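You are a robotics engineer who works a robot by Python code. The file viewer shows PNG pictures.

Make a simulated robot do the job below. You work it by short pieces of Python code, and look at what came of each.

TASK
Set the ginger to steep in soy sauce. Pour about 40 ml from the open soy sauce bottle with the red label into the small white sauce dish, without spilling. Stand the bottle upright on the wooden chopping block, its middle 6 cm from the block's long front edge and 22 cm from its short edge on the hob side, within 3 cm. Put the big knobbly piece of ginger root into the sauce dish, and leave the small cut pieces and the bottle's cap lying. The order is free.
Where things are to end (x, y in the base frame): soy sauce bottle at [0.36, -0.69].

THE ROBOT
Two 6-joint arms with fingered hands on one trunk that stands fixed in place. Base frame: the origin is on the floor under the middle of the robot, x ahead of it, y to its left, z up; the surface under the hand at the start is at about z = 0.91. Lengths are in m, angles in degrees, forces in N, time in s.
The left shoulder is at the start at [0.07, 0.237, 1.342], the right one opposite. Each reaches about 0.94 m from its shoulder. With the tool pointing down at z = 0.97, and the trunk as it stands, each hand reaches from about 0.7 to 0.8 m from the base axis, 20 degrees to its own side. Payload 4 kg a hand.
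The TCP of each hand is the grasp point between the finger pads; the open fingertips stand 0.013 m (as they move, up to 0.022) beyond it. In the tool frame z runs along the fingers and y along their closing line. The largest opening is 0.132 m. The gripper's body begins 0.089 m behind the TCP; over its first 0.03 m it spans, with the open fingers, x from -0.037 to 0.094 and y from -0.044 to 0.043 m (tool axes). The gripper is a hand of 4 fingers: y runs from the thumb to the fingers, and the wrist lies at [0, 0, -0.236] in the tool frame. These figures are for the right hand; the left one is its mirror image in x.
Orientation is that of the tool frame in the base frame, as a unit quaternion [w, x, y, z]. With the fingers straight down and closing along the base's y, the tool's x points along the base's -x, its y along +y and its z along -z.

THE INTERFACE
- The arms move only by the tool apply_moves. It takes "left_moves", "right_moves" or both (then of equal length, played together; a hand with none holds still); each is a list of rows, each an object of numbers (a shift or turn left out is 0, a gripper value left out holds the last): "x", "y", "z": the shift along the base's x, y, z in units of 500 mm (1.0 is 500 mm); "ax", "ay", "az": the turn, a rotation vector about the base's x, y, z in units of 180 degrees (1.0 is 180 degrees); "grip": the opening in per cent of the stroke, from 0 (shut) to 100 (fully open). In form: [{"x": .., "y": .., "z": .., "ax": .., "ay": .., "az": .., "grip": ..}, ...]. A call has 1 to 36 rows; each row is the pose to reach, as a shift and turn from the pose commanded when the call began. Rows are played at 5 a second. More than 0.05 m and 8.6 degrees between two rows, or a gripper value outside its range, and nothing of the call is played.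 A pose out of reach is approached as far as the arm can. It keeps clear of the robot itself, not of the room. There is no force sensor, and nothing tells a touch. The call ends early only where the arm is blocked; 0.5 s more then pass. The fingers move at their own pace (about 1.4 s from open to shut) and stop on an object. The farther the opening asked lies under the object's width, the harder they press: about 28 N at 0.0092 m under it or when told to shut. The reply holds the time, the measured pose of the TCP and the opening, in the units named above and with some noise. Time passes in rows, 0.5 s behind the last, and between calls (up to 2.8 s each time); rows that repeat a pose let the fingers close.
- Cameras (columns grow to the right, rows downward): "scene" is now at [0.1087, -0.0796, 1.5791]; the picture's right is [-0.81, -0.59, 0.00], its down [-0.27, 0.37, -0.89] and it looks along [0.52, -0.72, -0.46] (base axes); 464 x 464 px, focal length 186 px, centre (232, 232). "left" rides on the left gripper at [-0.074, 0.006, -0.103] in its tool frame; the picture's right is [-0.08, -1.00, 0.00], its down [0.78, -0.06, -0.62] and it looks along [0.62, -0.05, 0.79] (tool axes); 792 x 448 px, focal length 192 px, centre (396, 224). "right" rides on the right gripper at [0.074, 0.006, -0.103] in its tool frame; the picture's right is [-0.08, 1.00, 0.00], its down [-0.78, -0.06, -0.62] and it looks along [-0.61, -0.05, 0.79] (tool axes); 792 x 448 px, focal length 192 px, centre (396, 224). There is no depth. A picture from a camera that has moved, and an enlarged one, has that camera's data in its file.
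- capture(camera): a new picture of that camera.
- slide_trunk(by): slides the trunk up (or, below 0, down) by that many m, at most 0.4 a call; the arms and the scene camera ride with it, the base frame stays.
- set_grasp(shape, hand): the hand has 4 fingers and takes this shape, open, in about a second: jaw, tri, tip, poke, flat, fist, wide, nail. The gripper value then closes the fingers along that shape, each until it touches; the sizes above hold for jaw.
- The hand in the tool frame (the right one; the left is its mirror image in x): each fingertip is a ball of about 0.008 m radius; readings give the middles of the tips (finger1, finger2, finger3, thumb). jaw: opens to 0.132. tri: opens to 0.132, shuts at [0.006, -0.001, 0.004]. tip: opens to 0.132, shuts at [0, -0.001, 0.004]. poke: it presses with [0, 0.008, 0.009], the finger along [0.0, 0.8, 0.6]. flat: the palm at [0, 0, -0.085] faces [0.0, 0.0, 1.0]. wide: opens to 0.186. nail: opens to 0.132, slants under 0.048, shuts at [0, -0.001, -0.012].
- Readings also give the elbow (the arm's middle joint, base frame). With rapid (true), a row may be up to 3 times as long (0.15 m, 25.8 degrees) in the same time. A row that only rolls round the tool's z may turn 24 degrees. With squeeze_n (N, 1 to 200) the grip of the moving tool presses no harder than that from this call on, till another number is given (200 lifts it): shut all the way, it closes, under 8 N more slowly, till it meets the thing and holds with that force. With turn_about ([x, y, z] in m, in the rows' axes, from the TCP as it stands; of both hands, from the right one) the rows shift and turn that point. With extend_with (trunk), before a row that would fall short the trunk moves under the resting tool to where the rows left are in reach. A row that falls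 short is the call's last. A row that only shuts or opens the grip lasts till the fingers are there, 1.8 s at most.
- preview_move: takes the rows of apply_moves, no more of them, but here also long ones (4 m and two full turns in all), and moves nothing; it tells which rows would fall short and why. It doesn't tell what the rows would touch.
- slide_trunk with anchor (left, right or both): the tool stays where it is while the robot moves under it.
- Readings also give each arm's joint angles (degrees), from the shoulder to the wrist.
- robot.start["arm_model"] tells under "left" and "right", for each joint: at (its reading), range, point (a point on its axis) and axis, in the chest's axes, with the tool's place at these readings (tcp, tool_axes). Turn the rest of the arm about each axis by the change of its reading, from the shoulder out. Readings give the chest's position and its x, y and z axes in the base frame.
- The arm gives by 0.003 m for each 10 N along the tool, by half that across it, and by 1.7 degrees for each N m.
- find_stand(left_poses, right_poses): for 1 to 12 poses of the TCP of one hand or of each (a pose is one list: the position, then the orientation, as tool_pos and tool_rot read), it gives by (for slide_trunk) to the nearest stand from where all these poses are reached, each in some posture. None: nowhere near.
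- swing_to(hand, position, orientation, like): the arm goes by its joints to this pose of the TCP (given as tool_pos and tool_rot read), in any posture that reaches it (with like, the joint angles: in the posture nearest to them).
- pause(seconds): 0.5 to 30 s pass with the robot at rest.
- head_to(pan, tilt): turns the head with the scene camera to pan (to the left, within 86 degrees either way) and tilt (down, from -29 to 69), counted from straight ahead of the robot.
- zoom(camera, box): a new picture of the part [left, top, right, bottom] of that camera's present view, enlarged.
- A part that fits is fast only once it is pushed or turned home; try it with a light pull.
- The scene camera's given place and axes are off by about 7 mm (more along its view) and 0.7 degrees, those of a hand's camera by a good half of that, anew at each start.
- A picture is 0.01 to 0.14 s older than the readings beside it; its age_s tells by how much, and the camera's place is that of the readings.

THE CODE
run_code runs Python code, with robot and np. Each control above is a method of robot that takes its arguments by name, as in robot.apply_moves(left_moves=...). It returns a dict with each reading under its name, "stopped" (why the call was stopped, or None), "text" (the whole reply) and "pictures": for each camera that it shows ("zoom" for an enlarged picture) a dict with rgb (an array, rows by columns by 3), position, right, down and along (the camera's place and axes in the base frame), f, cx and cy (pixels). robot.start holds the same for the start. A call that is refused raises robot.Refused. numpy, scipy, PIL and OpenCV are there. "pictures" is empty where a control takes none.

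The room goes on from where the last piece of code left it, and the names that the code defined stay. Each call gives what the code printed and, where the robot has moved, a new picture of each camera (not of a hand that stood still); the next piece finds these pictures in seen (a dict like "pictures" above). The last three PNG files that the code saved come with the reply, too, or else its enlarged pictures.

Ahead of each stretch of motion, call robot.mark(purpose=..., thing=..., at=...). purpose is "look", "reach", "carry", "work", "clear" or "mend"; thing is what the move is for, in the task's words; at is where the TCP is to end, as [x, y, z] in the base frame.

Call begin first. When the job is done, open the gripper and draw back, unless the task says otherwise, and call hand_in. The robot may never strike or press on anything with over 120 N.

Request:
begin()

```text
The code runs in /workdir/runs/start0.
time: 0.0
left_tool_pos: [0.4348, 0.3699, 1.2313]
left_tool_rot: [0.0, 0.0, 1.0, 0.0]
left_grip_width: 0.1318
left_shape: jaw
left_fingertips: [[-0.023, 0.074, 0.0047], [0.0001, 0.0742, 0.0043], [0.0227, 0.0746, 0.0052], [0.0, -0.0759, 0.0037]]
left_joint angles: [-7.8, 142.4, 0.0, 119.3, -44.3, 59.9, -69.9]
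left_elbow: [0.1393, 0.4559, 1.6199]
right_tool_pos: [0.4093, -0.5063, 1.2682]
right_tool_rot: [0.0, 0.0, 1.0, -0.001]
right_grip_width: 0.1321
right_shape: jaw
right_fingertips: [[0.0229, 0.0738, 0.0048], [0.0005, 0.0735, 0.0052], [-0.024, 0.0743, 0.0045], [-0.0005, -0.0754, 0.0043]]
right_joint angles: [12.3, 107.8, 0.0, 107.8, -69.4, 96.3, 107.0]
right_elbow: [0.0764, -0.5801, 1.4573]
trunk travel left (down, up): [-0.825, 0.115]
chest position: [0.0007, 0.0004, 1.3424]
chest axes: [[1.0, 0.0, -0.0003], [0.0, 1.0, 0.0], [0.0003, 0.0, 1.0]]
head pan, tilt: [-53.8, 27.5]
at 0 s; pictures: scene, right, left
```

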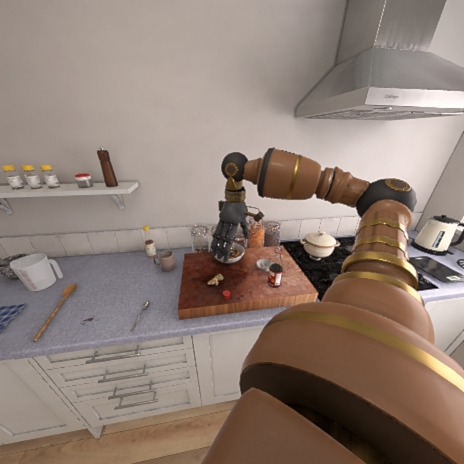

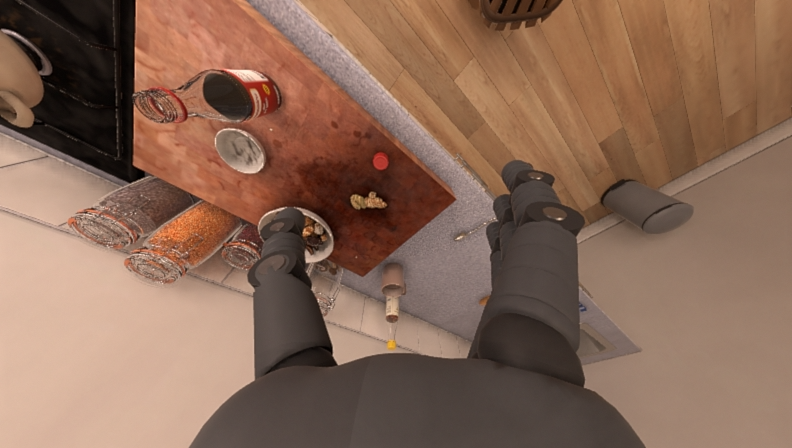

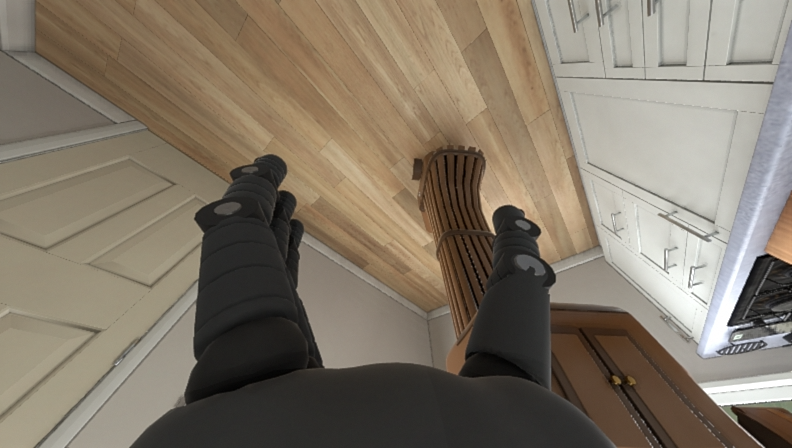

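```python
import numpy as np, json
from PIL import Image
print(robot.start.keys())
for k,p in robot.start['pictures'].items():
    print(k,{a:b for a,b in p.items() if a!='rgb'})
print(json.dumps(robot.start['arm_model']))
Z={}
def zoom(cam,box,name):
    r=robot.zoom(camera=cam,box=box)
    p=r['pictures']['zoom']
    Z[name]=p
    Image.fromarray(p['rgb']).save(name+'.png')
    print(name,p['rgb'].shape,{a:b for a,b in p.items() if a!='rgb'})
    return p
zoom('scene',[170,200,330,330],'s0')
zoom('scene',[235,230,315,310],'s1')
zoom('right',[120,20,320,220],'r0')
```

```text
dict_keys(['stopped', 'text', 'time', 'left_tool_pos', 'left_tool_rot', 'left_grip_width', 'left_shape', 'left_fingertips', 'left_joint angles', 'left_elbow', 'right_tool_pos', 'right_tool_rot', 'right_grip_width', 'right_shape', 'right_fingertips', 'right_joint angles', 'right_elbow', 'trunk travel left (down, up)', 'chest position', 'chest axes', 'head pan, tilt', 'pictures', 'arm_model'])
scene {'position': array([ 0.1087, -0.0796,  1.5791]), 'right': array([-8.069e-01, -5.906e-01,  2.000e-04]), 'down': array([-0.2725,  0.372 , -0.8873]), 'along': array([ 0.524 , -0.7161, -0.4611]), 'f': 186.4, 'cx': 232.0, 'cy': 232.0, 'age_s': 0.039}
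right {'position': array([ 0.3361, -0.5018,  1.3714]), 'right': array([7.71e-02, 9.97e-01, 9.00e-04]), 'down': array([ 0.7843, -0.0612,  0.6173]), 'along': array([ 0.6156, -0.0468, -0.7866]), 'f': 191.9, 'cx': 396.0, 'cy': 224.0, 'age_s': 0.021}
left {'position': array([0.5103, 0.375 , 1.3351]), 'right': array([ 0.0774, -0.997 ,  0.0012]), 'down': array([-0.7838, -0.06  ,  0.6182]), 'along': array([-0.6163, -0.0487, -0.786 ]), 'f': 191.9, 'cx': 396.0, 'cy': 224.0, 'age_s': 0.048}
{"left": {"at": [-7.75, 142.45, 0.0, 119.27, -44.26, 59.89, -69.86], "range": [[-66.0, 170.0], [-23.0, 147.0], [0.0, 0.0], [2.0, 144.0], [-164.0, 164.0], [-115.0, 115.0], [-172.0, 172.0]], "point": [[0.0697, 0.1638, 0.0003], [0.0697, 0.2367, 0.0003], [0.0811, 0.3023, 0.0847], [0.1389, 0.4552, 0.2776], [0.2458, 0.4392, 0.2422], [0.4344, 0.37, 0.1257], [0.4344, 0.37, 0.0707]], "axis": [[0.0, -1.0, 0.0], [0.9909, 0.0, -0.1346], [0.0, 0.0, 0.0], [-0.0821, 0.7928, -0.6039], [-0.8122, 0.298, 0.5015], [0.3443, 0.9389, -0.0002], [-0.0002, 0.0003, 1.0]], "slides": [false, false, false, false, false, false, false], "tcp": [0.4345, 0.3699, -0.1107], "tool_axes": [[-1.0, -0.0001, -0.0002], [-0.0001, 1.0, -0.0003], [0.0002, -0.0003, -1.0]]}, "right": {"at": [12.25, 107.83, 0.0, 107.78, -69.4, 96.34, 107.01], "range": [[-66.0, 170.0], [-23.0, 147.0], [0.0, 0.0], [2.0, 144.0], [-164.0, 164.0], [-115.0, 115.0], [-172.0, 172.0]], "point": [[0.0697, -0.1638, 0.0003], [0.0697, -0.2367, 0.0003], [0.0627, -0.3391, 0.0324], [0.0769, -0.5779, 0.1141], [0.1882, -0.5745, 0.1372], [0.4089, -0.5069, 0.163], [0.409, -0.5069, 0.108]], "axis": [[0.0, -1.0, 0.0], [-0.9772, 0.0, -0.2125], [0.0, 0.0, 0.0], [-0.2023, 0.3062, 0.9302], [0.9503, 0.2907, 0.111], [-0.2925, 0.9563, -0.0001], [0.0005, 0.0001, -1.0]], "slides": [false,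 false, false, false, false, false, false], "tcp": [0.4091, -0.5069, -0.0734], "tool_axes": [[-1.0, 0.0, -0.0005], [0.0, 1.0, 0.0001], [0.0005, 0.0001, -1.0]]}}
s0 (464, 464, 3) {'position': array([ 0.1087, -0.0796,  1.5791]), 'right': array([-8.069e-01, -5.906e-01,  2.000e-04]), 'down': array([-0.2725,  0.372 , -0.8873]), 'along': array([ 0.524 , -0.7161, -0.4611]), 'f': 540.6, 'cx': 179.8, 'cy': 136.3, 'age_s': 0.039}
s1 (464, 464, 3) {'position': array([ 0.1087, -0.0796,  1.5791]), 'right': array([-8.069e-01, -5.906e-01,  2.000e-04]), 'down': array([-0.2725,  0.372 , -0.8873]), 'along': array([ 0.524 , -0.7161, -0.4611]), 'f': 1081.1, 'cx': -17.4, 'cy': 11.6, 'age_s': 0.039}
r0 (448, 792, 3) {'position': array([ 0.3361, -0.5018,  1.3714]), 'right': array([7.71e-02, 9.97e-01, 9.00e-04]), 'down': array([ 0.7843, -0.0612,  0.6173]), 'along': array([ 0.6156, -0.0468, -0.7866]), 'f': 430.0, 'cx': 790.2, 'cy': 457.0, 'age_s': 0.021}
at 0 s; pictures: s0.png, s1.png, r0.png
```

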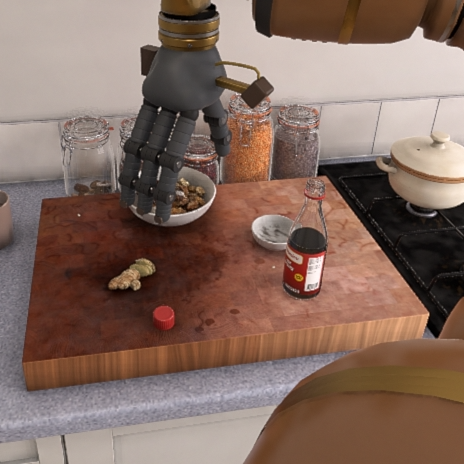

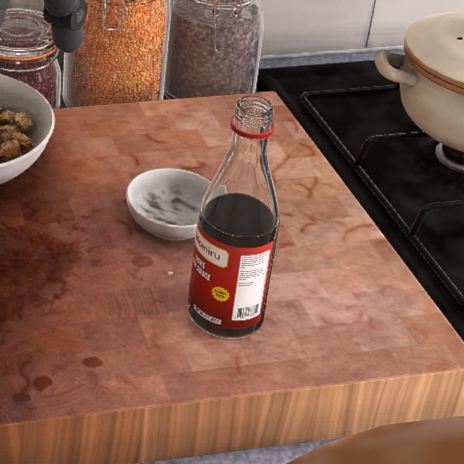

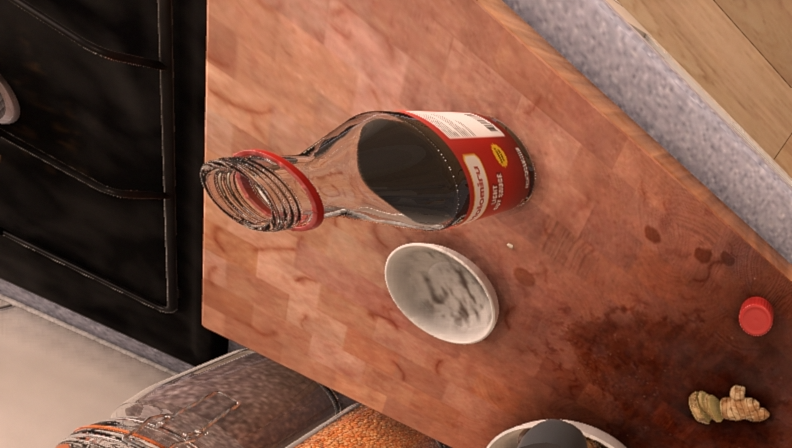

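```python
zoom('scene',[200,262,240,302],'s2')
zoom('right',[335,140,415,220],'r1')
zoom('right',[200,115,280,185],'r2')
```

```text
s2 (464, 464, 3) {'position': array([ 0.1087, -0.0796,  1.5791]), 'right': array([-8.069e-01, -5.906e-01,  2.000e-04]), 'down': array([-0.2725,  0.372 , -0.8873]), 'along': array([ 0.524 , -0.7161, -0.4611]), 'f': 2162.2, 'cx': 371.2, 'cy': -348.0, 'age_s': 0.039}
r1 (448, 792, 3) {'position': array([ 0.3361, -0.5018,  1.3714]), 'right': array([7.71e-02, 9.97e-01, 9.00e-04]), 'down': array([ 0.7843, -0.0612,  0.6173]), 'along': array([ 0.6156, -0.0468, -0.7866]), 'f': 1074.9, 'cx': 513.6, 'cy': 470.4, 'age_s': 0.021}
r2 (448, 792, 3) {'position': array([ 0.3361, -0.5018,  1.3714]), 'right': array([7.71e-02, 9.97e-01, 9.00e-04]), 'down': array([ 0.7843, -0.0612,  0.6173]), 'along': array([ 0.6156, -0.0468, -0.7866]), 'f': 1228.4, 'cx': 1394.4, 'cy': 697.6, 'age_s': 0.021}
at 0 s; pictures: s2.png, r1.png, r2.png
```

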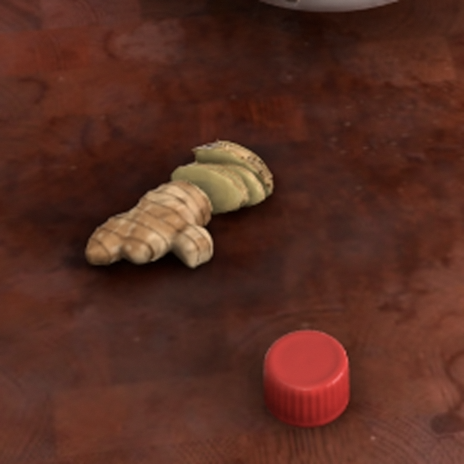

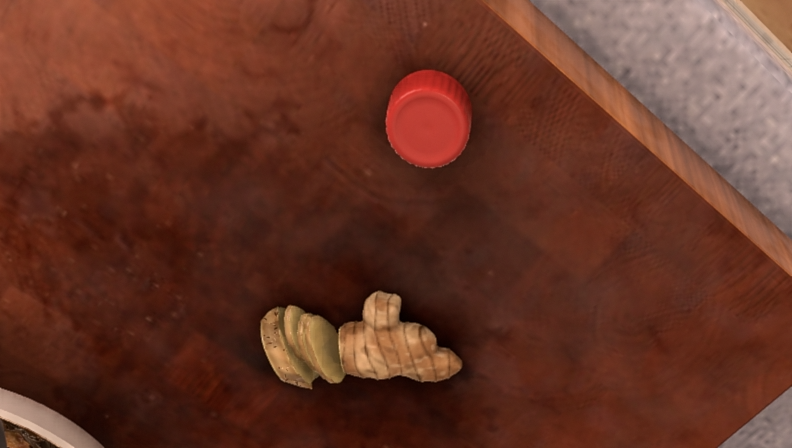

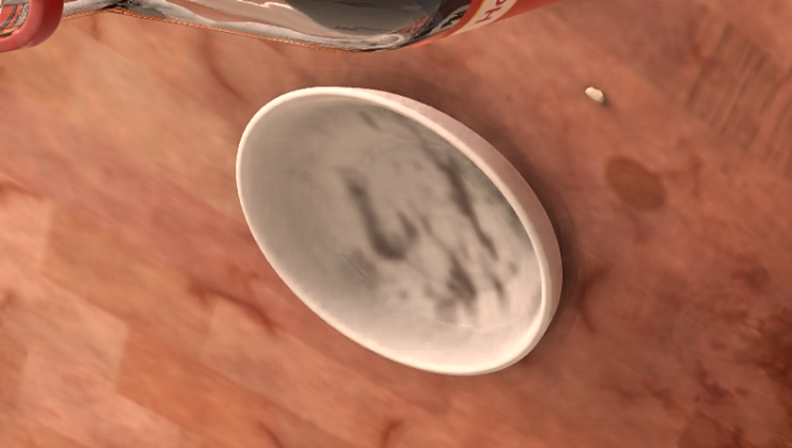

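```python
zoom('scene',[250,240,300,290],'s3')
zoom('right',[125,55,295,135],'r3')
zoom('right',[100,0,500,300],'r4')
```

```text
s3 (464, 464, 3) {'position': array([ 0.1087, -0.0796,  1.5791]), 'right': array([-8.069e-01, -5.906e-01,  2.000e-04]), 'down': array([-0.2725,  0.372 , -0.8873]), 'along': array([ 0.524 , -0.7161, -0.4611]), 'f': 1729.8, 'cx': -167.0, 'cy': -74.2, 'age_s': 0.039}
r3 (448, 792, 3) {'position': array([ 0.3361, -0.5018,  1.3714]), 'right': array([7.71e-02, 9.97e-01, 9.00e-04]), 'down': array([ 0.7843, -0.0612,  0.6173]), 'along': array([ 0.6156, -0.0468, -0.7866]), 'f': 894.2, 'cx': 1262.5, 'cy': 825.0, 'age_s': 0.021}
r4 (448, 792, 3) {'position': array([ 0.3361, -0.5018,  1.3714]), 'right': array([7.71e-02, 9.97e-01, 9.00e-04]), 'down': array([ 0.7843, -0.0612,  0.6173]), 'along': array([ 0.6156, -0.0468, -0.7866]), 'f': 286.6, 'cx': 539.4, 'cy': 334.5, 'age_s': 0.021}
at 0 s; pictures: s3.png, r3.png, r4.png
```

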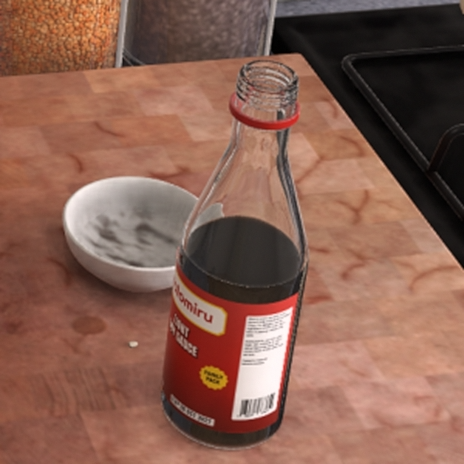

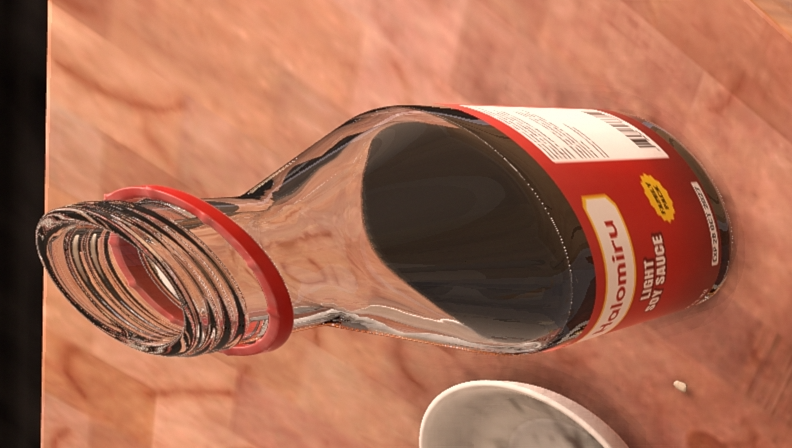

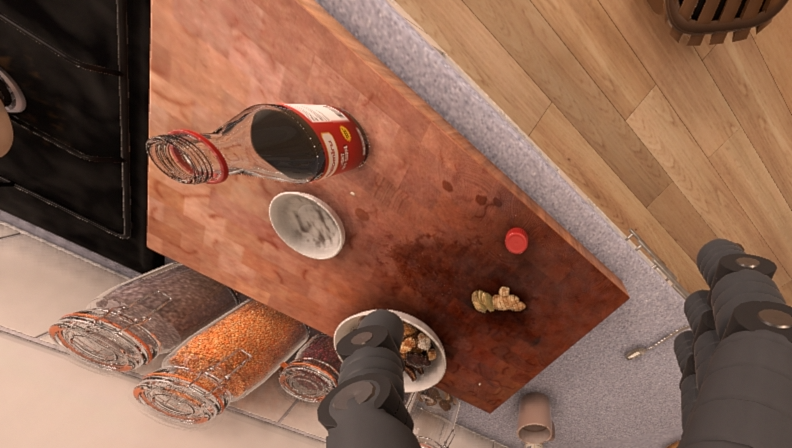

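```python
def ray(p,u,v):
    d=p['along']+p['right']*(u-p['cx'])/p['f']+p['down']*(v-p['cy'])/p['f']
    return np.array(p['position']),d/np.linalg.norm(d)
def tri(*obs):
    A=np.zeros((3,3));b=np.zeros(3);rs=[]
    for p,u,v in obs:
        if isinstance(p,str):p=Z[p]
        o,d=ray(p,u,v);M=np.eye(3)-np.outer(d,d);A+=M;b+=M@o;rs.append((o,M))
    x=np.linalg.solve(A,b)
    return x.round(4),[round(float(np.linalg.norm(M@(x-o))),4) for o,M in rs]
def onz(p,u,v,z):
    if isinstance(p,str):p=Z[p]
    o,d=ray(p,u,v);return o+d*(z-o[2])/d[2]
def proj(p,X):
    if isinstance(p,str):p=Z[p]
    X=np.asarray(X)-p['position']
    z=X@p['along']
    return np.stack([p['cx']+p['f']*(X@p['right'])/z,p['cy']+p['f']*(X@p['down'])/z],-1)
print('cap',tri(('s2',306,357),('r1',428,125)))
print('gtip',tri(('s2',88,254),('r1',461,364)))
print('crumb',tri(('s3',133,344),('r2',595,95)))
print('FL',tri(('s0',23,361),('r4',628,297)))
print('BL',tri(('s0',42,199),('r4',490,412)))
print('BR',tri(('s0',325,177),('r4',147,246)))
print('mouth',tri(('s3',268,76),('r3',112,283)))
print('dish',tri(('s3',138,220),('r2',393,230)))
```

```text
cap (array([ 0.4799, -0.545 ,  0.9738]), [0.0005, 0.0005])
gtip (array([ 0.5917, -0.5451,  0.9635]), [0.0013, 0.0013])
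crumb (array([ 0.4063, -0.7608,  0.9474]), [0.0001, 0.0001])
FL (array([ 0.5932, -0.3727,  0.9557]), [0.0002, 0.0002])
BL (array([ 0.8852, -0.6604,  0.9526]), [0.0007, 0.0007])
BR (array([ 0.4538, -1.1048,  0.9438]), [0.0036, 0.0036])
mouth (array([ 0.3448, -0.7439,  1.1516]), [0.0019, 0.0019])
dish (array([ 0.4337, -0.8174,  0.9839]), [0.0018, 0.0018])
at 0 s; pictures: none, as the robot has not moved
```

```python
for n,pts in dict(s0=[(23,361),(429,314),(42,199),(325,177)],r4=[(628,297),(490,412),(147,246),(150,0),(310,0)]).items():
    for u,v in pts: print(n,u,v,onz(n,u,v,0.951).round(4))
import cv2
def up(name,box,s,out=None,grid=20):
    p=Z[name] if isinstance(name,str) else name
    im=p['rgb'][box[1]:box[3],box[0]:box[2]]
    im=cv2.resize(im,None,fx=s,fy=s,interpolation=cv2.INTER_CUBIC)
    return im
from scipy.optimize import least_squares
def circ(c,r,n=200):
    t=np.linspace(0,2*np.pi,n);return np.array(c)+r*np.stack([np.cos(t),np.sin(t),0*t],1)
def fitcirc(obs,x0):
    def res(x):
        o=[]
        for n,pts in obs.items():
            for u,v in pts:
                q=onz(n,u,v,x[2]);o.append(np.linalg.norm(q[:2]-x[:2])-x[3])
        return o
    s=least_squares(res,x0);return s.x.round(4),np.abs(s.fun).max()
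print('dish rim',fitcirc({'r2':[(236,175),(260,110),(320,87),(400,103),(470,152),(525,220),(549,290),(530,350),(470,375),(400,358),(330,318),(270,255)],
 's3':[(63,218),(75,194),(100,181),(130,177),(165,182),(195,197),(72,243),(100,261),(140,270),(170,267)]},[.43,-.82,.98,.04]))
print('mouth',fitcirc({'r3':[(37,238),(48,214),(75,211),(120,235),(165,280),(186,325),(170,352),(130,345),(75,302)],
 's3':[(239,74),(250,63),(268,60),(288,66),(298,80),(288,91),(268,94),(248,87)]},[.345,-.744,1.15,.014]))
print('liquid',fitcirc({'r3':[(362,190),(372,140),(410,122),(380,255),(430,302),(490,335)],
 's3':[(186,245),(200,225),(235,215),(270,224),(295,245)]},[.345,-.744,1.06,.03]))
print('base',fitcirc({'r3':[(733,240),(725,190),(700,150),(670,125),(725,285)],
 's3':[(165,410),(180,433),(220,449),(260,442),(280,425)]},[.345,-.744,.95,.03]))
print('labeltop',fitcirc({'r3':[(460,106),(520,140),(565,195),(592,260),(590,315)],
 's3':[(177,264),(195,287),(230,301),(265,303),(295,293)]},[.345,-.744,1.05,.03]))
```

```text
s0 23 361 [ 0.5967 -0.3749  0.951 ]
s0 429 314 [ 0.1608 -0.8023  0.951 ]
s0 42 199 [ 0.886  -0.6613  0.951 ]
s0 325 177 [ 0.4499 -1.0871  0.951 ]
r4 628 297 [ 0.5964 -0.3712  0.951 ]
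r4 490 412 [ 0.8885 -0.6613  0.951 ]
r4 147 246 [ 0.4512 -1.1003  0.951 ]
r4 150 0 [ 0.2233 -0.8725  0.951 ]
r4 310 0 [ 0.2353 -0.7174  0.951 ]
dish rim (array([ 0.438 , -0.826 ,  0.9748,  0.0438]), np.float64(0.002381576692497507))
mouth (array([ 0.3457, -0.7501,  1.1464,  0.0135]), np.float64(0.0033841827608525384))
liquid (array([ 0.345 , -0.7412,  1.0515,  0.0273]), np.float64(0.0019775399584745536))
base (array([ 0.3439, -0.7354,  0.9562,  0.0297]), np.float64(0.0015333647328154947))
labeltop (array([ 0.3447, -0.7401,  1.0453,  0.0315]), np.float64(0.0013578585154342265))
at 0 s; pictures: none, as the robot has not moved
```

```python
from scipy.spatial.transform import Rotation as Rot, Slerp
AM=robot.start['arm_model']['right']
CH=np.array(robot.start['chest position'])
def fk(q,ch=None):
    ch=CH if ch is None else ch
    R=np.eye(3);t=np.zeros(3);pts=[]
    for i in range(7):
        a=np.array(AM['axis'][i]);p=np.array(AM['point'][i])
        pts.append(R@p+t+ch)
        if np.linalg.norm(a)<.1: continue
        Ri=Rot.from_rotvec(a/np.linalg.norm(a)*np.radians(q[i]-AM['at'][i])).as_matrix()
        t=R@(p-Ri@p)+t;R=R@Ri
    return R@np.array(AM['tcp'])+t+ch,R@np.array(AM['tool_axes']).T,np.array(pts)
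idx=[0,1,3,4,5,6]
lo=np.array(AM['range'])[idx,0];hi=np.array(AM['range'])[idx,1]
def ik(P,R,q0,ch=None):
    def f(x):
        q=np.zeros(7);q[idx]=x;p,r,_=fk(q,ch)
        return np.r_[(p-P)*5,Rot.from_matrix(r@R.T).as_rotvec()]
    s=least_squares(f,np.clip(np.array(q0)[idx],lo+.01,hi-.01),bounds=(lo,hi))
    q=np.zeros(7);q[idx]=s.x;return q,np.linalg.norm(s.fun)
def allik(P,R,n=25,ch=None):
    out=[];rng=np.random.default_rng(0)
    for i in range(n):
        q0=np.zeros(7);q0[idx]=rng.uniform(lo,hi)
        q,e=ik(P,R,q0,ch)
        if e<1e-3 and not any(np.abs(q-o).max()<2 for o in out): out.append(q)
    return out
def side(az,pitch=0):
    a=np.radians(az);p=np.radians(pitch)
    z=np.array([np.cos(a)*np.cos(p),np.sin(a)*np.cos(p),-np.sin(p)]);y=np.array([np.sin(a),-np.cos(a),0])
    return np.stack([np.cross(y,z),y,z],1)
def tilt(az,th):
    a=np.radians(az);return Rot.from_rotvec(-np.radians(th)*np.array([np.cos(a),np.sin(a),0])).as_matrix()
np.set_printoptions(precision=4,suppress=True,linewidth=160)
for az in (-30,-45,-60,-75):
  for pitch in (0,15):
    R=side(az,pitch)
    print('az',az,pitch)
    for q in allik(np.array([.345,-.74,1.012]),R,12): print('  grasp',q.round(0),fk(q)[2][3])
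    T=tilt(az,82)
    P=np.array([.438,-.826,1.045])-T@np.array([0,0,.135])
    for q in allik(P,T@R,12): print('  pour',P,q.round(0),fk(q)[2][3])
```

```text
az -30 0
  pour [ 0.3712 -0.9418  1.0262] [-30.  69.   0.  43.  60.  42.  40.] [ 0.0329 -0.5709  1.216 ]
  pour [ 0.3712 -0.9418  1.0262] [ -30.   69.    0.   43. -120.  -42. -140.] [ 0.0329 -0.5708  1.2158]
az -30 15
  pour [ 0.3712 -0.9418  1.0262] [-46.  78.   0.  61. 113.  43.   5.] [ 0.0375 -0.5867  1.2683]
az -45 0
az -45 15
az -60 0
az -60 15
az -75 0
  grasp [-37.  64.   0. 104. 146.  90.  30.] [ 0.0004 -0.5589  1.1996]
az -75 15
  pour [ 0.3089 -0.8606  1.0262] [-35.  73.   0.  87. -15. -86. 133.] [ 0.0368 -0.5792  1.2393]
at 0 s; pictures: none, as the robot has not moved
```

```python
def ikf(P,R,q0,ch=None):
    def f(x):
        q=np.zeros(7);q[idx]=x;p,r,_=fk(q,ch)
        return np.r_[(p-P)*5,Rot.from_matrix(r@R.T).as_rotvec()]
    s=least_squares(f,np.array(q0,float)[idx],method='lm')
    q=np.zeros(7);q[idx]=(s.x+180)%360-180;return q,np.linalg.norm(s.fun)
def allikf(P,R,n=25,ch=None):
    out=[];rng=np.random.default_rng(1)
    for i in range(n):
        q0=np.zeros(7);q0[idx]=rng.uniform(lo,hi)
        q,e=ikf(P,R,q0,ch)
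        if e<1e-3 and q[3]>0 and -30<q[1]<160 and not any(np.abs(q-o).max()<2 for o in out): out.append(q)
    return out
print(fk(AM['at']))
for az in (-30,-45,-60,-75):
  for pitch in (0,15):
    R=side(az,pitch)
    print('az',az,pitch)
    for q in allikf(np.array([.345,-.74,1.012]),R,16): print('  grasp',q.round(0),fk(q)[2][3], 'ok' if np.all((q[idx]>lo)&(q[idx]<hi)) else '')
    T=tilt(az,82)
    P=np.array([.438,-.826,1.045])-T@np.array([0,0,.135])
    for q in allikf(P,T@R,16): print('  pour',q.round(0),fk(q)[2][3],'ok' if np.all((q[idx]>lo)&(q[idx]<hi)) else '')
```

```text
(array([ 0.4098, -0.5065,  1.269 ]), array([[-1.    ,  0.    ,  0.0005],
       [ 0.    ,  1.    ,  0.0001],
       [-0.0005,  0.0001, -1.    ]]), array([[ 0.0704, -0.1634,  1.3427],
       [ 0.0704, -0.2363,  1.3427],
       [ 0.0634, -0.3387,  1.3748],
       [ 0.0776, -0.5775,  1.4565],
       [ 0.1889, -0.5741,  1.4796],
       [ 0.4096, -0.5065,  1.5054],
       [ 0.4097, -0.5065,  1.4504]]))
az -30 0
  pour [-30.  69.   0.  43.  60.  42.  40.] [ 0.0329 -0.5709  1.216 ] ok
  pour [ -30.   69.    0.   43. -120.  -42. -140.] [ 0.0329 -0.5708  1.2158] ok
  pour [-116.  111.    0.   43.  -35.  -74. -131.] [ 0.172  -0.5709  1.258 ] 
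  pour [-116.  111.    0.   43.  145.   74.   48.] [ 0.172  -0.5709  1.2583] 
az -30 15
  pour [-46.  78.   0.  61. 113.  43.   5.] [ 0.0375 -0.5867  1.2683] ok
  pour [-87. 102.   0.  61. 142.  62.  23.] [ 0.1471 -0.5867  1.3158] 
  pour [ -46.   78.    0.   61.  -67.  -43. -175.] [ 0.0373 -0.5866  1.268 ] 
  pour [ -87.  102.    0.   61.  -38.  -62. -157.] [ 0.1474 -0.5867  1.3157] 
az -45 0
az -45 15
az -60 0
az -60 15
az -75 0
  grasp [ -77.  116.    0.  104. -169.  100.   80.] [ 0.2297 -0.5588  1.3475] 
  grasp [ -37.   64.    0.  104.  -34.  -90. -150.] [ 0.0003 -0.5587  1.1992] ok
  grasp [ -77.  116.    0.  104.   11. -100. -100.] [ 0.2299 -0.5587  1.3474] 
  grasp [-37.  64.   0. 104. 146.  90.  30.] [ 0.0004 -0.5589  1.1996] ok
az -75 15
  pour [-35.  73.   0.  87. -15. -86. 133.] [ 0.0368 -0.5792  1.2393] ok
  pour [-35.  73.   0.  87. 165.  86. -47.] [ 0.0369 -0.5794  1.2398] 
  pour [-70. 107.   0.  87.  17. -85. 167.] [ 0.1787 -0.5793  1.3491] 
  pour [ -70.  107.    0.   87. -163.   85.  -13.] [ 0.1785 -0.5794  1.3491]
at 0 s; pictures: none, as the robot has not moved
```

```python
for dz in (0.06,0.11):
 ch=CH+[0,0,dz]
 for az in (-45,-60,-75):
  for pitch in (0,15):
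    R=side(az,pitch)
    print('dz',dz,'az',az,pitch)
    for q in allik(np.array([.345,-.74,1.012]),R,12,ch): print('  grasp',q.round(0),fk(q,ch)[2][3])
    T=tilt(az,82)
    P=np.array([.438,-.826,1.045])-T@np.array([0,0,.135])
    for q in allik(P,T@R,12,ch): print('  pour',q.round(0),fk(q,ch)[2][3])
```

```text
dz 0.06 az -45 0
  grasp [-52.  65.   0.  93. 118.  66.  58.] [-0.029  -0.5616  1.2855]
  grasp [ -52.   65.    0.   93.  -62.  -66. -122.] [-0.0292 -0.5614  1.2852]
  pour [-33.  64.   0.  56.  94.  42.   5.] [ 0.0089 -0.5575  1.2527]
dz 0.06 az -45 15
  pour [-32.  65.   0.  65. -54. -46. 156.] [ 0.0144 -0.5599  1.2559]
  pour [-32.  65.   0.  65. 126.  46. -24.] [ 0.0144 -0.56    1.2561]
dz 0.06 az -60 0
  grasp [-41.  57.   0.  96. 128.  71.  40.] [-0.0332 -0.5377  1.2359]
  pour [-41.  66.   0.  72. -52. -56. 158.] [ 0.0001 -0.5642  1.2726]
  pour [-41.  66.   0.  72. 128.  56. -22.] [ 0.0002 -0.5644  1.2728]
dz 0.06 az -60 15
  pour [-31.  63.   0.  74. 143.  63. -41.] [ 0.0138 -0.5554  1.2466]
  pour [-31.  63.   0.  74. -37. -63. 139.] [ 0.0138 -0.5553  1.2463]
dz 0.06 az -75 0
  grasp [-29.  49.   0.  94. 132.  80.  26.] [-0.0151 -0.506   1.1804]
  pour [-36.  63.   0.  81. 142.  70. -40.] [ 0.0007 -0.5552  1.2515]
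  pour [-36.  63.   0.  81. -38. -70. 140.] [ 0.0006 -0.555   1.2512]
dz 0.06 az -75 15
  grasp [-37.  65.   0. 103. 160.  81.  30.] [ 0.0038 -0.5615  1.2639]
  grasp [ -37.   65.    0.  103.  -20.  -81. -150.] [ 0.0037 -0.5612  1.2635]
  pour [-22.  57.   0.  77. 148.  78. -54.] [ 0.0264 -0.5366  1.2096]
  pour [-22.  57.   0.  77. -32. -78. 126.] [ 0.0265 -0.5365  1.2093]
dz 0.11 az -45 0
  grasp [-40.  52.   0.  83. 104.  55.  58.] [-0.0497 -0.5172  1.2627]
  grasp [ -40.   52.    0.   83.  -76.  -55. -122.] [-0.0497 -0.517   1.2625]
  pour [-17.  54.   0.  40.  69.  39.  17.] [ 0.0371 -0.5264  1.2425]
  pour [ -17.   54.    0.   40. -111.  -39. -163.] [ 0.0373 -0.5263  1.2424]
dz 0.11 az -45 15
  grasp [-54.  69.   0.  94. 131.  55.  55.] [-0.0144 -0.5715  1.3533]
  grasp [ -54.   69.    0.   94.  -49.  -55. -125.] [-0.0147 -0.5713  1.353 ]
  pour [-19.  54.   0.  53. -71. -40. 160.] [ 0.0308 -0.5278  1.2456]
  pour [-19.  54.   0.  53. 109.  40. -20.] [ 0.0307 -0.5279  1.2458]
dz 0.11 az -60 0
  grasp [-33.  46.   0.  86. 117.  63.  41.] [-0.0373 -0.4952  1.2273]
  pour [-27.  55.   0.  61. -67. -48. 159.] [ 0.0037 -0.5293  1.2549]
  pour [-27.  55.   0.  61. 113.  48. -21.] [ 0.0037 -0.5294  1.2551]
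dz 0.11 az -60 15
  grasp [-42.  61.   0.  96. 144.  63.  36.] [-0.025  -0.5486  1.3017]
  pour [-20.  53.   0.  64. 131.  56. -41.] [ 0.0244 -0.5215  1.2383]
  pour [-20.  53.   0.  64. -49. -56. 139.] [ 0.0245 -0.5214  1.2381]
dz 0.11 az -75 0
  grasp [-23.  40.   0.  84. 123.  73.  29.] [-0.0068 -0.4688  1.1892]
  pour [-25.  52.   0.  70. 130.  63. -41.] [ 0.0043 -0.5185  1.2396]
  pour [-25.  52.   0.  70. -50. -63. 139.] [ 0.0044 -0.5184  1.2394]
dz 0.11 az -75 15
  grasp [-29.  52.   0.  95. 149.  74.  24.] [-0.0119 -0.5172  1.2435]
  grasp [ -29.   52.    0.   95.  -31.  -74. -156.] [-0.0119 -0.517   1.2433]
  pour [-14.  48.   0.  67. 138.  72. -53.] [ 0.0417 -0.5038  1.2138]
  pour [-14.  48.   0.  67. -42. -72. 127.] [ 0.0418 -0.5036  1.2137]
at 0 s; pictures: none, as the robot has not moved
```

```python
def quat(R):
    x,y,z,w=Rot.from_matrix(R).as_quat();return [float(w),float(x),float(y),float(z)]
def rmat(q): return Rot.from_quat([q[1],q[2],q[3],q[0]]).as_matrix()
B=np.array([.345,-.74,.951])
ch=CH+[0,0,.10]
handpts=np.array([[x,y,z] for x in(-.04,.04) for y in(-.085,.082) for z in(.013,-.06)]+[[.094,0,-.1],[.094,0,-.12]])
for az,back,zz,pitch in((-55,.13,1.06,0),(-55,.15,1.08,0),(-60,.14,1.06,0)):
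    R=side(az,pitch);P=np.array([B[0],B[1],zz])-back*R[:,2]
    sol=allik(P,R,14,ch);print(az,back,P,[s.round(0) for s in sol])
    q1=[s for s in sol if s[4]>0][0];q0=np.array(AM['at'])
    for s in np.linspace(0,1,11):
        p,r,pts=fk(q0+(q1-q0)*s,ch);H=p+handpts@r.T
        d=np.hypot(np.maximum(np.linalg.norm(H[:,:2]-B[:2],axis=1)-.031,0),np.maximum(H[:,2]-1.15,0)).min()
        print('  ',round(s,1),p,r[:,2].round(2),'elbow',pts[3],'clr',round(d,3),'minz',H[:,2].min().round(3))
print(robot.find_stand(right_poses=[[.345,-.74,1.012]+quat(side(-55))]))
```

```text
-55 0.13 [ 0.2704 -0.6335  1.06  ] [array([-58.,  54.,   0., 113., 118.,  82.,  41.])]
   0.0 [ 0.4098 -0.5065  1.369 ] [ 0.  0. -1.] elbow [ 0.0776 -0.5775  1.5565] clr 0.238 minz 1.356
   0.1 [ 0.3819 -0.4175  1.3241] [-0.2   0.39 -0.9 ] elbow [ 0.0944 -0.5863  1.5222] clr 0.251 minz 1.271
   0.2 [ 0.3532 -0.3436  1.3215] [-0.35  0.71 -0.61] elbow [ 0.1029 -0.592   1.4852] clr 0.296 minz 1.241
   0.3 [ 0.3387 -0.2982  1.3486] [-0.39  0.9  -0.2 ] elbow [ 0.1027 -0.5946  1.4475] clr 0.349 minz 1.259
   0.4 [ 0.3455 -0.2889  1.3852] [-0.29  0.92  0.25] elbow [ 0.0939 -0.5939  1.4109] clr 0.354 minz 1.285
   0.5 [ 0.3707 -0.3164  1.4094] [-0.07  0.78  0.62] elbow [ 0.0768 -0.59    1.3771] clr 0.347 minz 1.302
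   0.6 [ 0.4023 -0.3745  1.4032] [0.22 0.5  0.84] elbow [ 0.0524 -0.5829  1.348 ] clr 0.331 minz 1.302
   0.7 [ 0.4227 -0.4511  1.3578] [0.5  0.13 0.86] elbow [ 0.0217 -0.5727  1.325 ] clr 0.235 minz 1.271
   0.8 [ 0.4142 -0.5304  1.2757] [ 0.68 -0.26  0.69] elbow [-0.0139 -0.5595  1.3091] clr 0.123 minz 1.205
   0.9 [ 0.3644 -0.5959  1.1699] [ 0.71 -0.59  0.37] elbow [-0.0526 -0.5434  1.3015] clr 0.034 minz 1.104
   1.0 [ 0.2704 -0.6335  1.06  ] [ 0.57 -0.82  0.  ] elbow [-0.0927 -0.5246  1.3024] clr 0.112 minz 1.02
-55 0.15 [ 0.259  -0.6171  1.08  ] [array([-63.,  57.,   0., 119., 119.,  88.,  41.])]
   0.0 [ 0.4098 -0.5065  1.369 ] [ 0.  0. -1.] elbow [ 0.0776 -0.5775  1.5565] clr 0.238 minz 1.356
   0.1 [ 0.3763 -0.4162  1.3224] [-0.22  0.38 -0.9 ] elbow [ 0.0949 -0.5858  1.5242] clr 0.251 minz 1.269
   0.2 [ 0.3414 -0.3414  1.3194] [-0.39  0.69 -0.6 ] elbow [ 0.1038 -0.5914  1.4893] clr 0.298 minz 1.238
   0.3 [ 0.3215 -0.2947  1.3474] [-0.45  0.87 -0.18] elbow [ 0.1041 -0.5943  1.4536] clr 0.352 minz 1.256
   0.4 [ 0.3249 -0.2834  1.3861] [-0.36  0.89  0.27] elbow [ 0.0956 -0.5944  1.419 ] clr 0.358 minz 1.285
   0.5 [ 0.3491 -0.3082  1.4128] [-0.13  0.76  0.64] elbow [ 0.0789 -0.5917  1.3874] clr 0.353 minz 1.305
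   0.6 [ 0.3819 -0.3631  1.4092] [0.17 0.48 0.86] elbow [ 0.0549 -0.5862  1.3606] clr 0.34 minz 1.31
   0.7 [ 0.405  -0.4366  1.3663] [0.47 0.12 0.87] elbow [ 0.0247 -0.578   1.3399] clr 0.247 minz 1.283
   0.8 [ 0.3995 -0.5137  1.287 ] [ 0.67 -0.26  0.69] elbow [-0.0102 -0.5672  1.3267] clr 0.141 minz 1.212
   0.9 [ 0.352  -0.5785  1.1847] [ 0.71 -0.59  0.37] elbow [-0.0481 -0.5538  1.3218] clr 0.054 minz 1.117
   1.0 [ 0.259  -0.6171  1.08  ] [ 0.57 -0.82  0.  ] elbow [-0.087  -0.5379  1.3257] clr 0.129 minz 1.04
-60 0.14 [ 0.275  -0.6188  1.06  ] [array([-52.,  47.,   0., 115., 117.,  83.,  33.])]
   0.0 [ 0.4098 -0.5065  1.369 ] [ 0.  0. -1.] elbow [ 0.0776 -0.5775  1.5565] clr 0.238 minz 1.356
   0.1 [ 0.3826 -0.4152  1.3248] [-0.19  0.4  -0.9 ] elbow [ 0.0941 -0.5872  1.5182] clr 0.252 minz 1.272
   0.2 [ 0.3538 -0.3399  1.3242] [-0.34  0.72 -0.6 ] elbow [ 0.102  -0.593   1.4773] clr 0.3 minz 1.245
   0.3 [ 0.3382 -0.2946  1.3542] [-0.39  0.9  -0.18] elbow [ 0.101  -0.5947  1.4357] clr 0.356 minz 1.267
   0.4 [ 0.3429 -0.2872  1.3942] [-0.31  0.91  0.28] elbow [ 0.0912 -0.5923  1.3952] clr 0.355 minz 1.294
   0.5 [ 0.3656 -0.3177  1.4212] [-0.1   0.74  0.66] elbow [ 0.0729 -0.5859  1.3578] clr 0.352 minz 1.317
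   0.6 [ 0.3949 -0.3787  1.4169] [0.17 0.44 0.88] elbow [ 0.0471 -0.5755  1.3251] clr 0.34 minz 1.32
   0.7 [ 0.4142 -0.4563  1.3716] [0.42 0.05 0.9 ] elbow [ 0.0149 -0.5612  1.2986] clr 0.236 minz 1.288
   0.8 [ 0.4068 -0.5333  1.2874] [ 0.6  -0.34  0.72] elbow [-0.0222 -0.5433  1.2796] clr 0.128 minz 1.213
   0.9 [ 0.3612 -0.5922  1.177 ] [ 0.63 -0.67  0.4 ] elbow [-0.0624 -0.5218  1.2688] clr 0.044 minz 1.109
   1.0 [ 0.275  -0.6188  1.06  ] [ 0.5  -0.87  0.  ] elbow [-0.1041 -0.4972  1.2668] clr 0.12 minz 1.02
{'stopped': None, 'text': 'by: 0.1', 'by': 0.1, 'pictures': {}}
at 0 s; pictures: scene
```

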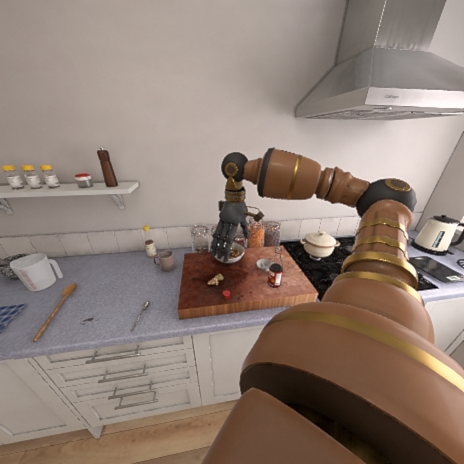

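```python
robot.mark(purpose="reach",thing="soy sauce bottle",at=[.345,-.74,1.012])
r=robot.slide_trunk(by=0.10)
print(r['text'])
last=r
```

```text
time: 1.8
left_tool_pos: [0.4356, 0.3702, 1.3309]
left_tool_rot: [-0.001, 0.0, 1.0, 0.0]
left_grip_width: 0.1318
left_shape: jaw
left_fingertips: [[-0.023, 0.074, 0.0047], [0.0001, 0.0742, 0.0043], [0.0227, 0.0746, 0.0052], [0.0, -0.0759, 0.0037]]
left_joint angles: [-7.8, 142.4, 0.0, 119.3, -44.3, 59.9, -69.8]
left_elbow: [0.1415, 0.4545, 1.7203]
right_tool_pos: [0.4099, -0.507, 1.3673]
right_tool_rot: [0.0, 0.0, 1.0, -0.001]
right_grip_width: 0.1321
right_shape: jaw
right_fingertips: [[0.0229, 0.0738, 0.0048], [0.0005, 0.0735, 0.0052], [-0.024, 0.0743, 0.0045], [-0.0005, -0.0754, 0.0043]]
right_joint angles: [12.3, 107.7, 0.0, 107.7, -69.5, 96.4, 107.0]
right_elbow: [0.0757, -0.5752, 1.5539]
trunk travel left (down, up): [-0.925, 0.015]
chest position: [0.0004, -0.0011, 1.4418]
chest axes: [[1.0, 0.0, -0.0006], [0.0, 1.0, 0.0003], [0.0006, -0.0003, 1.0]]
head pan, tilt: [-53.8, 27.5]
at 2 s; pictures: scene, right, left
```

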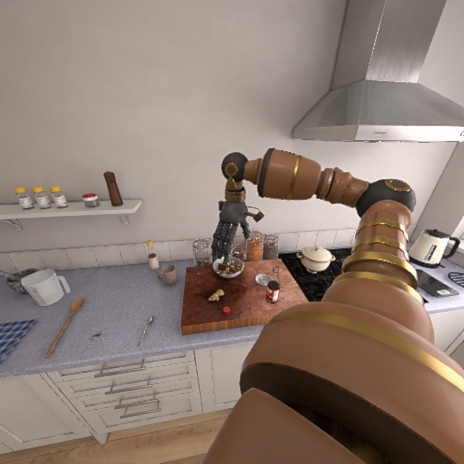

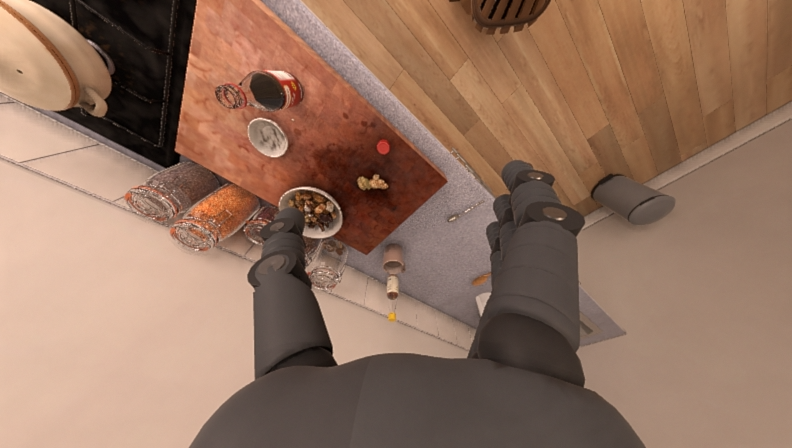

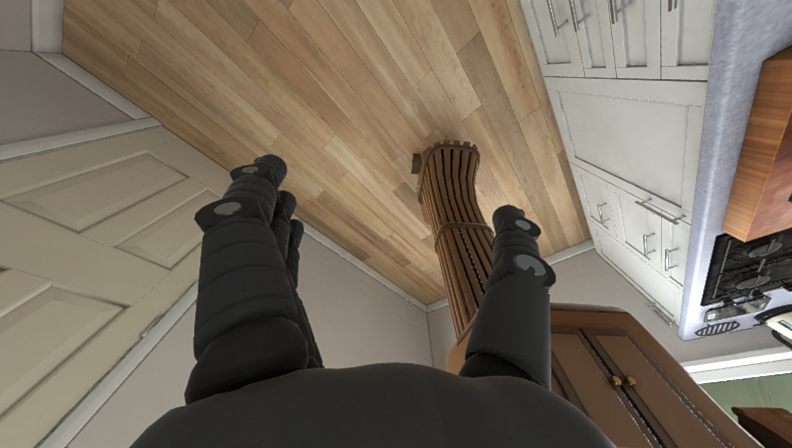

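```python
zoom('right',[205,55,315,165],'r5')
zoom('scene',[245,260,295,310],'s5')
zoom('right',[345,130,405,200],'r6')
CH=np.array(last['chest position'])
CMD=[np.array([0.4093,-0.5065,1.3678]),rmat(last['right_tool_rot'])]
def rows_from(poses,grips=None,base=None):
    P0,R0=CMD if base is None else base
    rows=[]
    for i,(P,R) in enumerate(poses):
        d=(np.asarray(P)-P0)/.5;w=Rot.from_matrix(R@R0.T).as_rotvec()/np.pi
        row=dict(x=float(d[0]),y=float(d[1]),z=float(d[2]),ax=float(w[0]),ay=float(w[1]),az=float(w[2]))
        if grips is not None and grips[i] is not None: row['grip']=float(grips[i])
        rows.append(row)
    return rows
R=side(-55);P=np.array([B[0],B[1],1.05])-.11*R[:,2]
print(robot.preview_move(right_moves=rows_from([(P,R)]))['text'])
```

```text
r5 (448, 792, 3) {'position': array([ 0.336 , -0.5008,  1.4713]), 'right': array([0.078 , 0.9969, 0.0021]), 'down': array([ 0.7853, -0.0628,  0.6159]), 'along': array([ 0.6142, -0.0464, -0.7878]), 'f': 781.7, 'cx': 949.9, 'cy': 688.3, 'age_s': 0.025}
s5 (464, 464, 3) {'position': array([ 0.1093, -0.08  ,  1.679 ]), 'right': array([-0.8069, -0.5906,  0.0004]), 'down': array([-0.2729,  0.3722, -0.8871]), 'along': array([ 0.5238, -0.7159, -0.4615]), 'f': 1729.8, 'cx': -120.6, 'cy': -259.8, 'age_s': 0.044}
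r6 (448, 792, 3) {'position': array([ 0.336 , -0.5008,  1.4713]), 'right': array([0.078 , 0.9969, 0.0021]), 'down': array([ 0.7853, -0.0628,  0.6159]), 'along': array([ 0.6142, -0.0464, -0.7878]), 'f': 1228.4, 'cx': 530.4, 'cy': 601.6, 'age_s': 0.025}
right hand would fall short: row 1 (row 1: joint 5 at its end (1 is at the shoulder); short by 0.241 m and 91.0 degrees; another posture of the arm reaches the last pose; with extend_with the robot looks for a place from which the rows are in reach)
right fingertips at the last pose, as now bent (base frame): [[0.224, -0.697, 1.074], [0.224, -0.697, 1.051], [0.224, -0.697, 1.028], [0.346, -0.611, 1.051]]
at 2 s; pictures: scene, r5.png, s5.png, r6.png
```

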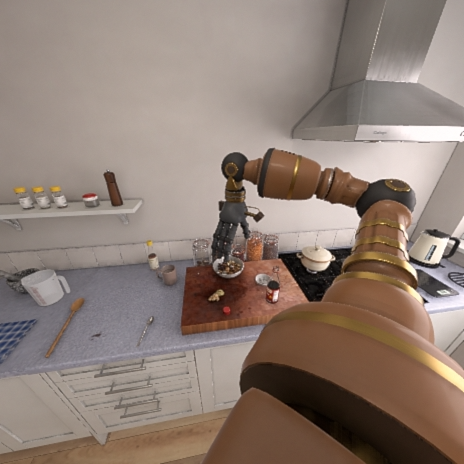

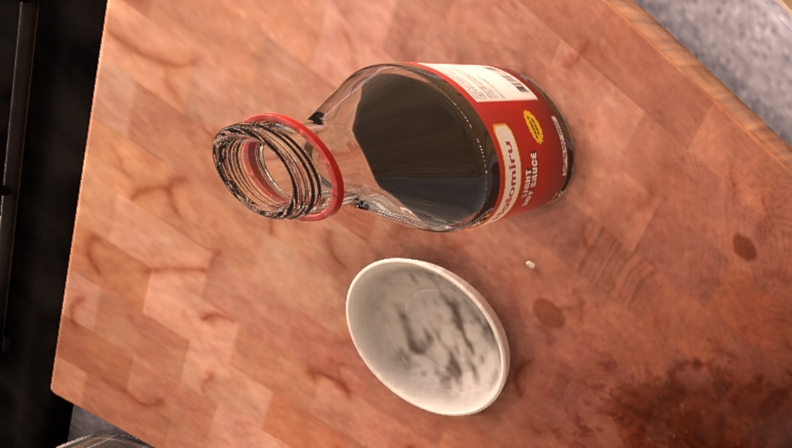

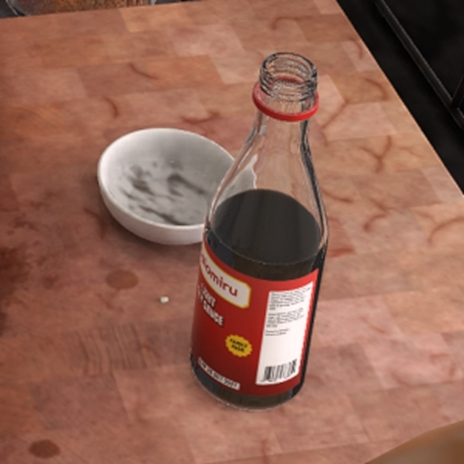

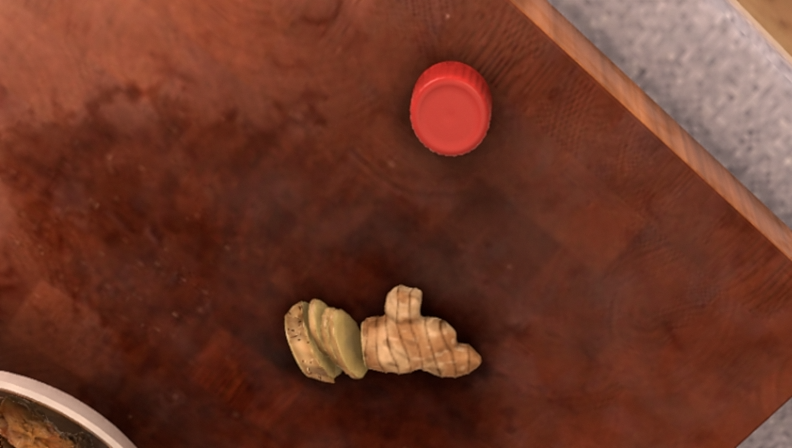

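```python
from scipy.optimize import minimize
AZ=-55
Rg=side(AZ);Ppre=np.array([B[0],B[1],1.04])-.10*Rg[:,2]
q0=np.array(last['right_joint angles'])
q1=[s for s in allik(Ppre,Rg,14) if s[4]>0][0];print(q1)
def bez(c1,c2,s):
    s=np.asarray(s)[:,None];return (1-s)**3*q0+3*(1-s)**2*s*c1+3*(1-s)*s**2*c2+s**3*q1
def clr(p,r):
    H=p+handpts@r.T
    return np.hypot(np.maximum(np.linalg.norm(H[:,:2]-B[:2],axis=1)-.031,0),np.maximum(H[:,2]-1.15,0)).min(),H[:,2].min(),np.hypot(max(np.linalg.norm(p[:2]-B[:2])-.031,0),max(p[2]-1.15,0))
def cost(x):
    c1=np.zeros(7);c2=np.zeros(7);c1[idx]=x[:6];c2[idx]=x[6:]
    Q=bez(c1,c2,np.linspace(0,1,15));F=[fk(q)[:2] for q in Q];c=0
    for i in range(14):
        c+=(np.linalg.norm(F[i+1][0]-F[i][0])/.05)**2+(Rot.from_matrix(F[i+1][1]@F[i][1].T).magnitude()/.15)**2*.6+(np.abs(Q[i+1]-Q[i])**2).sum()/30**2
        a,b,d=clr(*F[i]);c+=(max(0,.07-d)/.005)**2+(max(0,.07-a)/.005)**2+(max(0,1.0-b)/.005)**2
        c+=(max(0,28-Q[i][5])/2)**2+(max(0,-60-Q[i][0])/2)**2
    return c
x0=np.r_[(q0+(q1-q0)/3)[idx],(q0+2*(q1-q0)/3)[idx]];x0[4]=20;x0[10]=20
s=minimize(cost,x0,method='BFGS',options=dict(maxiter=40,eps=1e-3))
c1=np.zeros(7);c2=np.zeros(7);c1[idx]=s.x[:6];c2[idx]=s.x[6:]
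print(s.fun,c1,c2)
Q=bez(c1,c2,np.linspace(0,1,29))
prev=None;poses=[]
for q in Q:
    p,r,pts=fk(q)
    if prev is not None:
        poses.append((p,r));print(q.round(0),p.round(3),r[:,2].round(2),round(np.linalg.norm(p-prev[0]),3),round(np.degrees(Rot.from_matrix(r@prev[1].T).magnitude()),1),np.round(clr(p,r),3))
    prev=(p,r)
print(robot.preview_move(right_moves=rows_from(poses))['text'])
```

```text
[-52.1142  51.1983   0.     106.5858 116.9619  76.3179  41.6972]
43.93085377526703 [-28.8795 109.8359   0.      36.2364 -10.2202  81.4271 105.2892] [-63.9352  28.5275   0.     117.271   42.29    39.3509  47.0398]
[  8. 108.   0. 101. -63.  95. 107.] [ 0.419 -0.516  1.357] [-0.03  0.14 -0.99] 0.016 9.9 [0.219 1.331 0.291]
[  4. 107.   0.  95. -57.  93. 106.] [ 0.429 -0.52   1.344] [-0.03  0.27 -0.96] 0.017 9.2 [0.203 1.306 0.282]
[ -1. 106.   0.  90. -51.  91. 105.] [ 0.439 -0.52   1.328] [-0.02  0.4  -0.92] 0.019 8.8 [0.191 1.278 0.274]
[ -5. 104.   0.  86. -44.  89. 103.] [ 0.448 -0.518  1.309] [ 0.01  0.52 -0.85] 0.02 8.5 [0.183 1.25  0.267]
[ -9. 102.   0.  83. -38.  86. 101.] [ 0.456 -0.514  1.29 ] [ 0.04  0.63 -0.78] 0.022 8.4 [0.182 1.221 0.261]
[-13.  99.   0.  80. -32.  84.  99.] [ 0.461 -0.509  1.269] [ 0.09  0.72 -0.69] 0.022 8.3 [0.165 1.192 0.257]
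[-17.  97.   0.  79. -26.  82.  97.] [ 0.465 -0.503  1.248] [ 0.15  0.79 -0.59] 0.022 8.3 [0.153 1.165 0.254]
[-21.  93.   0.  78. -20.  79.  94.] [ 0.466 -0.496  1.227] [ 0.21  0.85 -0.49] 0.022 8.3 [0.151 1.139 0.253]
[-24.  90.   0.  78. -13.  77.  91.] [ 0.466 -0.49   1.207] [ 0.29  0.88 -0.38] 0.021 8.3 [0.158 1.115 0.253]
[-28.  87.   0.  78.  -7.  75.  89.] [ 0.463 -0.484  1.188] [ 0.37  0.89 -0.27] 0.02 8.4 [0.168 1.094 0.253]
[-31.  83.   0.  79.  -1.  73.  85.] [ 0.458 -0.48   1.17 ] [ 0.45  0.88 -0.16] 0.019 8.5 [0.179 1.076 0.254]
[-34.  79.   0.  81.   5.  71.  82.] [ 0.452 -0.476  1.155] [ 0.54  0.84 -0.06] 0.017 8.5 [0.189 1.06  0.254]
[-37.  75.   0.  82.  12.  69.  79.] [ 0.444 -0.474  1.141] [0.62 0.78 0.03] 0.016 8.6 [0.182 1.046 0.253]
[-40.  72.   0.  84.  18.  67.  76.] [ 0.435 -0.474  1.129] [0.71 0.7  0.1 ] 0.015 8.6 [0.162 1.031 0.25 ]
[-42.  68.   0.  87.  24.  65.  72.] [ 0.425 -0.476  1.119] [0.78 0.6  0.16] 0.014 8.6 [0.147 1.019 0.245]
[-45.  65.   0.  89.  31.  64.  69.] [ 0.415 -0.479  1.11 ] [0.84 0.49 0.21] 0.014 8.6 [0.133 1.011 0.239]
[-47.  61.   0.  92.  37.  63.  66.] [ 0.404 -0.484  1.102] [0.9  0.37 0.24] 0.014 8.5 [0.123 1.005 0.232]
[-49.  58.   0.  94.  44.  62.  63.] [ 0.393 -0.491  1.095] [0.93 0.24 0.26] 0.015 8.4 [0.115 1.001 0.222]
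[-50.  55.   0.  97.  51.  62.  60.] [ 0.382 -0.5    1.089] [0.96 0.11 0.26] 0.015 8.3 [0.112 1.    0.212]
[-52.  53.   0.  99.  58.  62.  57.] [ 0.371 -0.51   1.084] [ 0.97 -0.02  0.26] 0.016 8.1 [0.112 0.999 0.2  ]
[-53.  51.   0. 101.  65.  62.  54.] [ 0.36  -0.522  1.078] [ 0.96 -0.15  0.24] 0.017 7.9 [0.096 1.    0.187]
[-54.  49.   0. 103.  72.  62.  51.] [ 0.348 -0.536  1.073] [ 0.94 -0.27  0.21] 0.018 7.7 [0.083 1.001 0.173]
[-54.  48.   0. 105.  79.  63.  49.] [ 0.338 -0.551  1.067] [ 0.91 -0.38  0.18] 0.02 7.5 [0.074 1.001 0.158]
[-54.  47.   0. 106.  86.  65.  47.] [ 0.327 -0.567  1.06 ] [ 0.86 -0.48  0.14] 0.021 7.3 [0.069 1.002 0.142]
[-54.  47.   0. 107.  94.  67.  45.] [ 0.316 -0.586  1.054] [ 0.81 -0.58  0.1 ] 0.022 7.1 [0.068 1.001 0.125]
[-54.  48.   0. 108. 101.  70.  44.] [ 0.306 -0.607  1.047] [ 0.74 -0.67  0.06] 0.024 6.9 [0.072 1.    0.107]
[-53.  49.   0. 107. 109.  73.  42.] [ 0.297 -0.631  1.042] [ 0.66 -0.75  0.03] 0.026 6.8 [0.079 1.    0.088]
[-52.  51.   0. 107. 117.  76.  42.] [ 0.288 -0.658  1.04 ] [ 0.57 -0.82  0.  ] 0.029 6.8 [0.089 1.    0.069]
right hand would fall short: row 22 (row 22: joint 1 at its end (1 is at the shoulder); short by 0.016 m and 311.0 degrees; another posture of the arm reaches the last pose; with extend_with the robot looks for a place from which the rows are in reach)
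right fingertips at the last pose, as now bent (base frame): [[0.23, -0.705, 1.064], [0.23, -0.705, 1.041], [0.23, -0.705, 1.018], [0.351, -0.619, 1.041]]
at 2 s; pictures: scene
```

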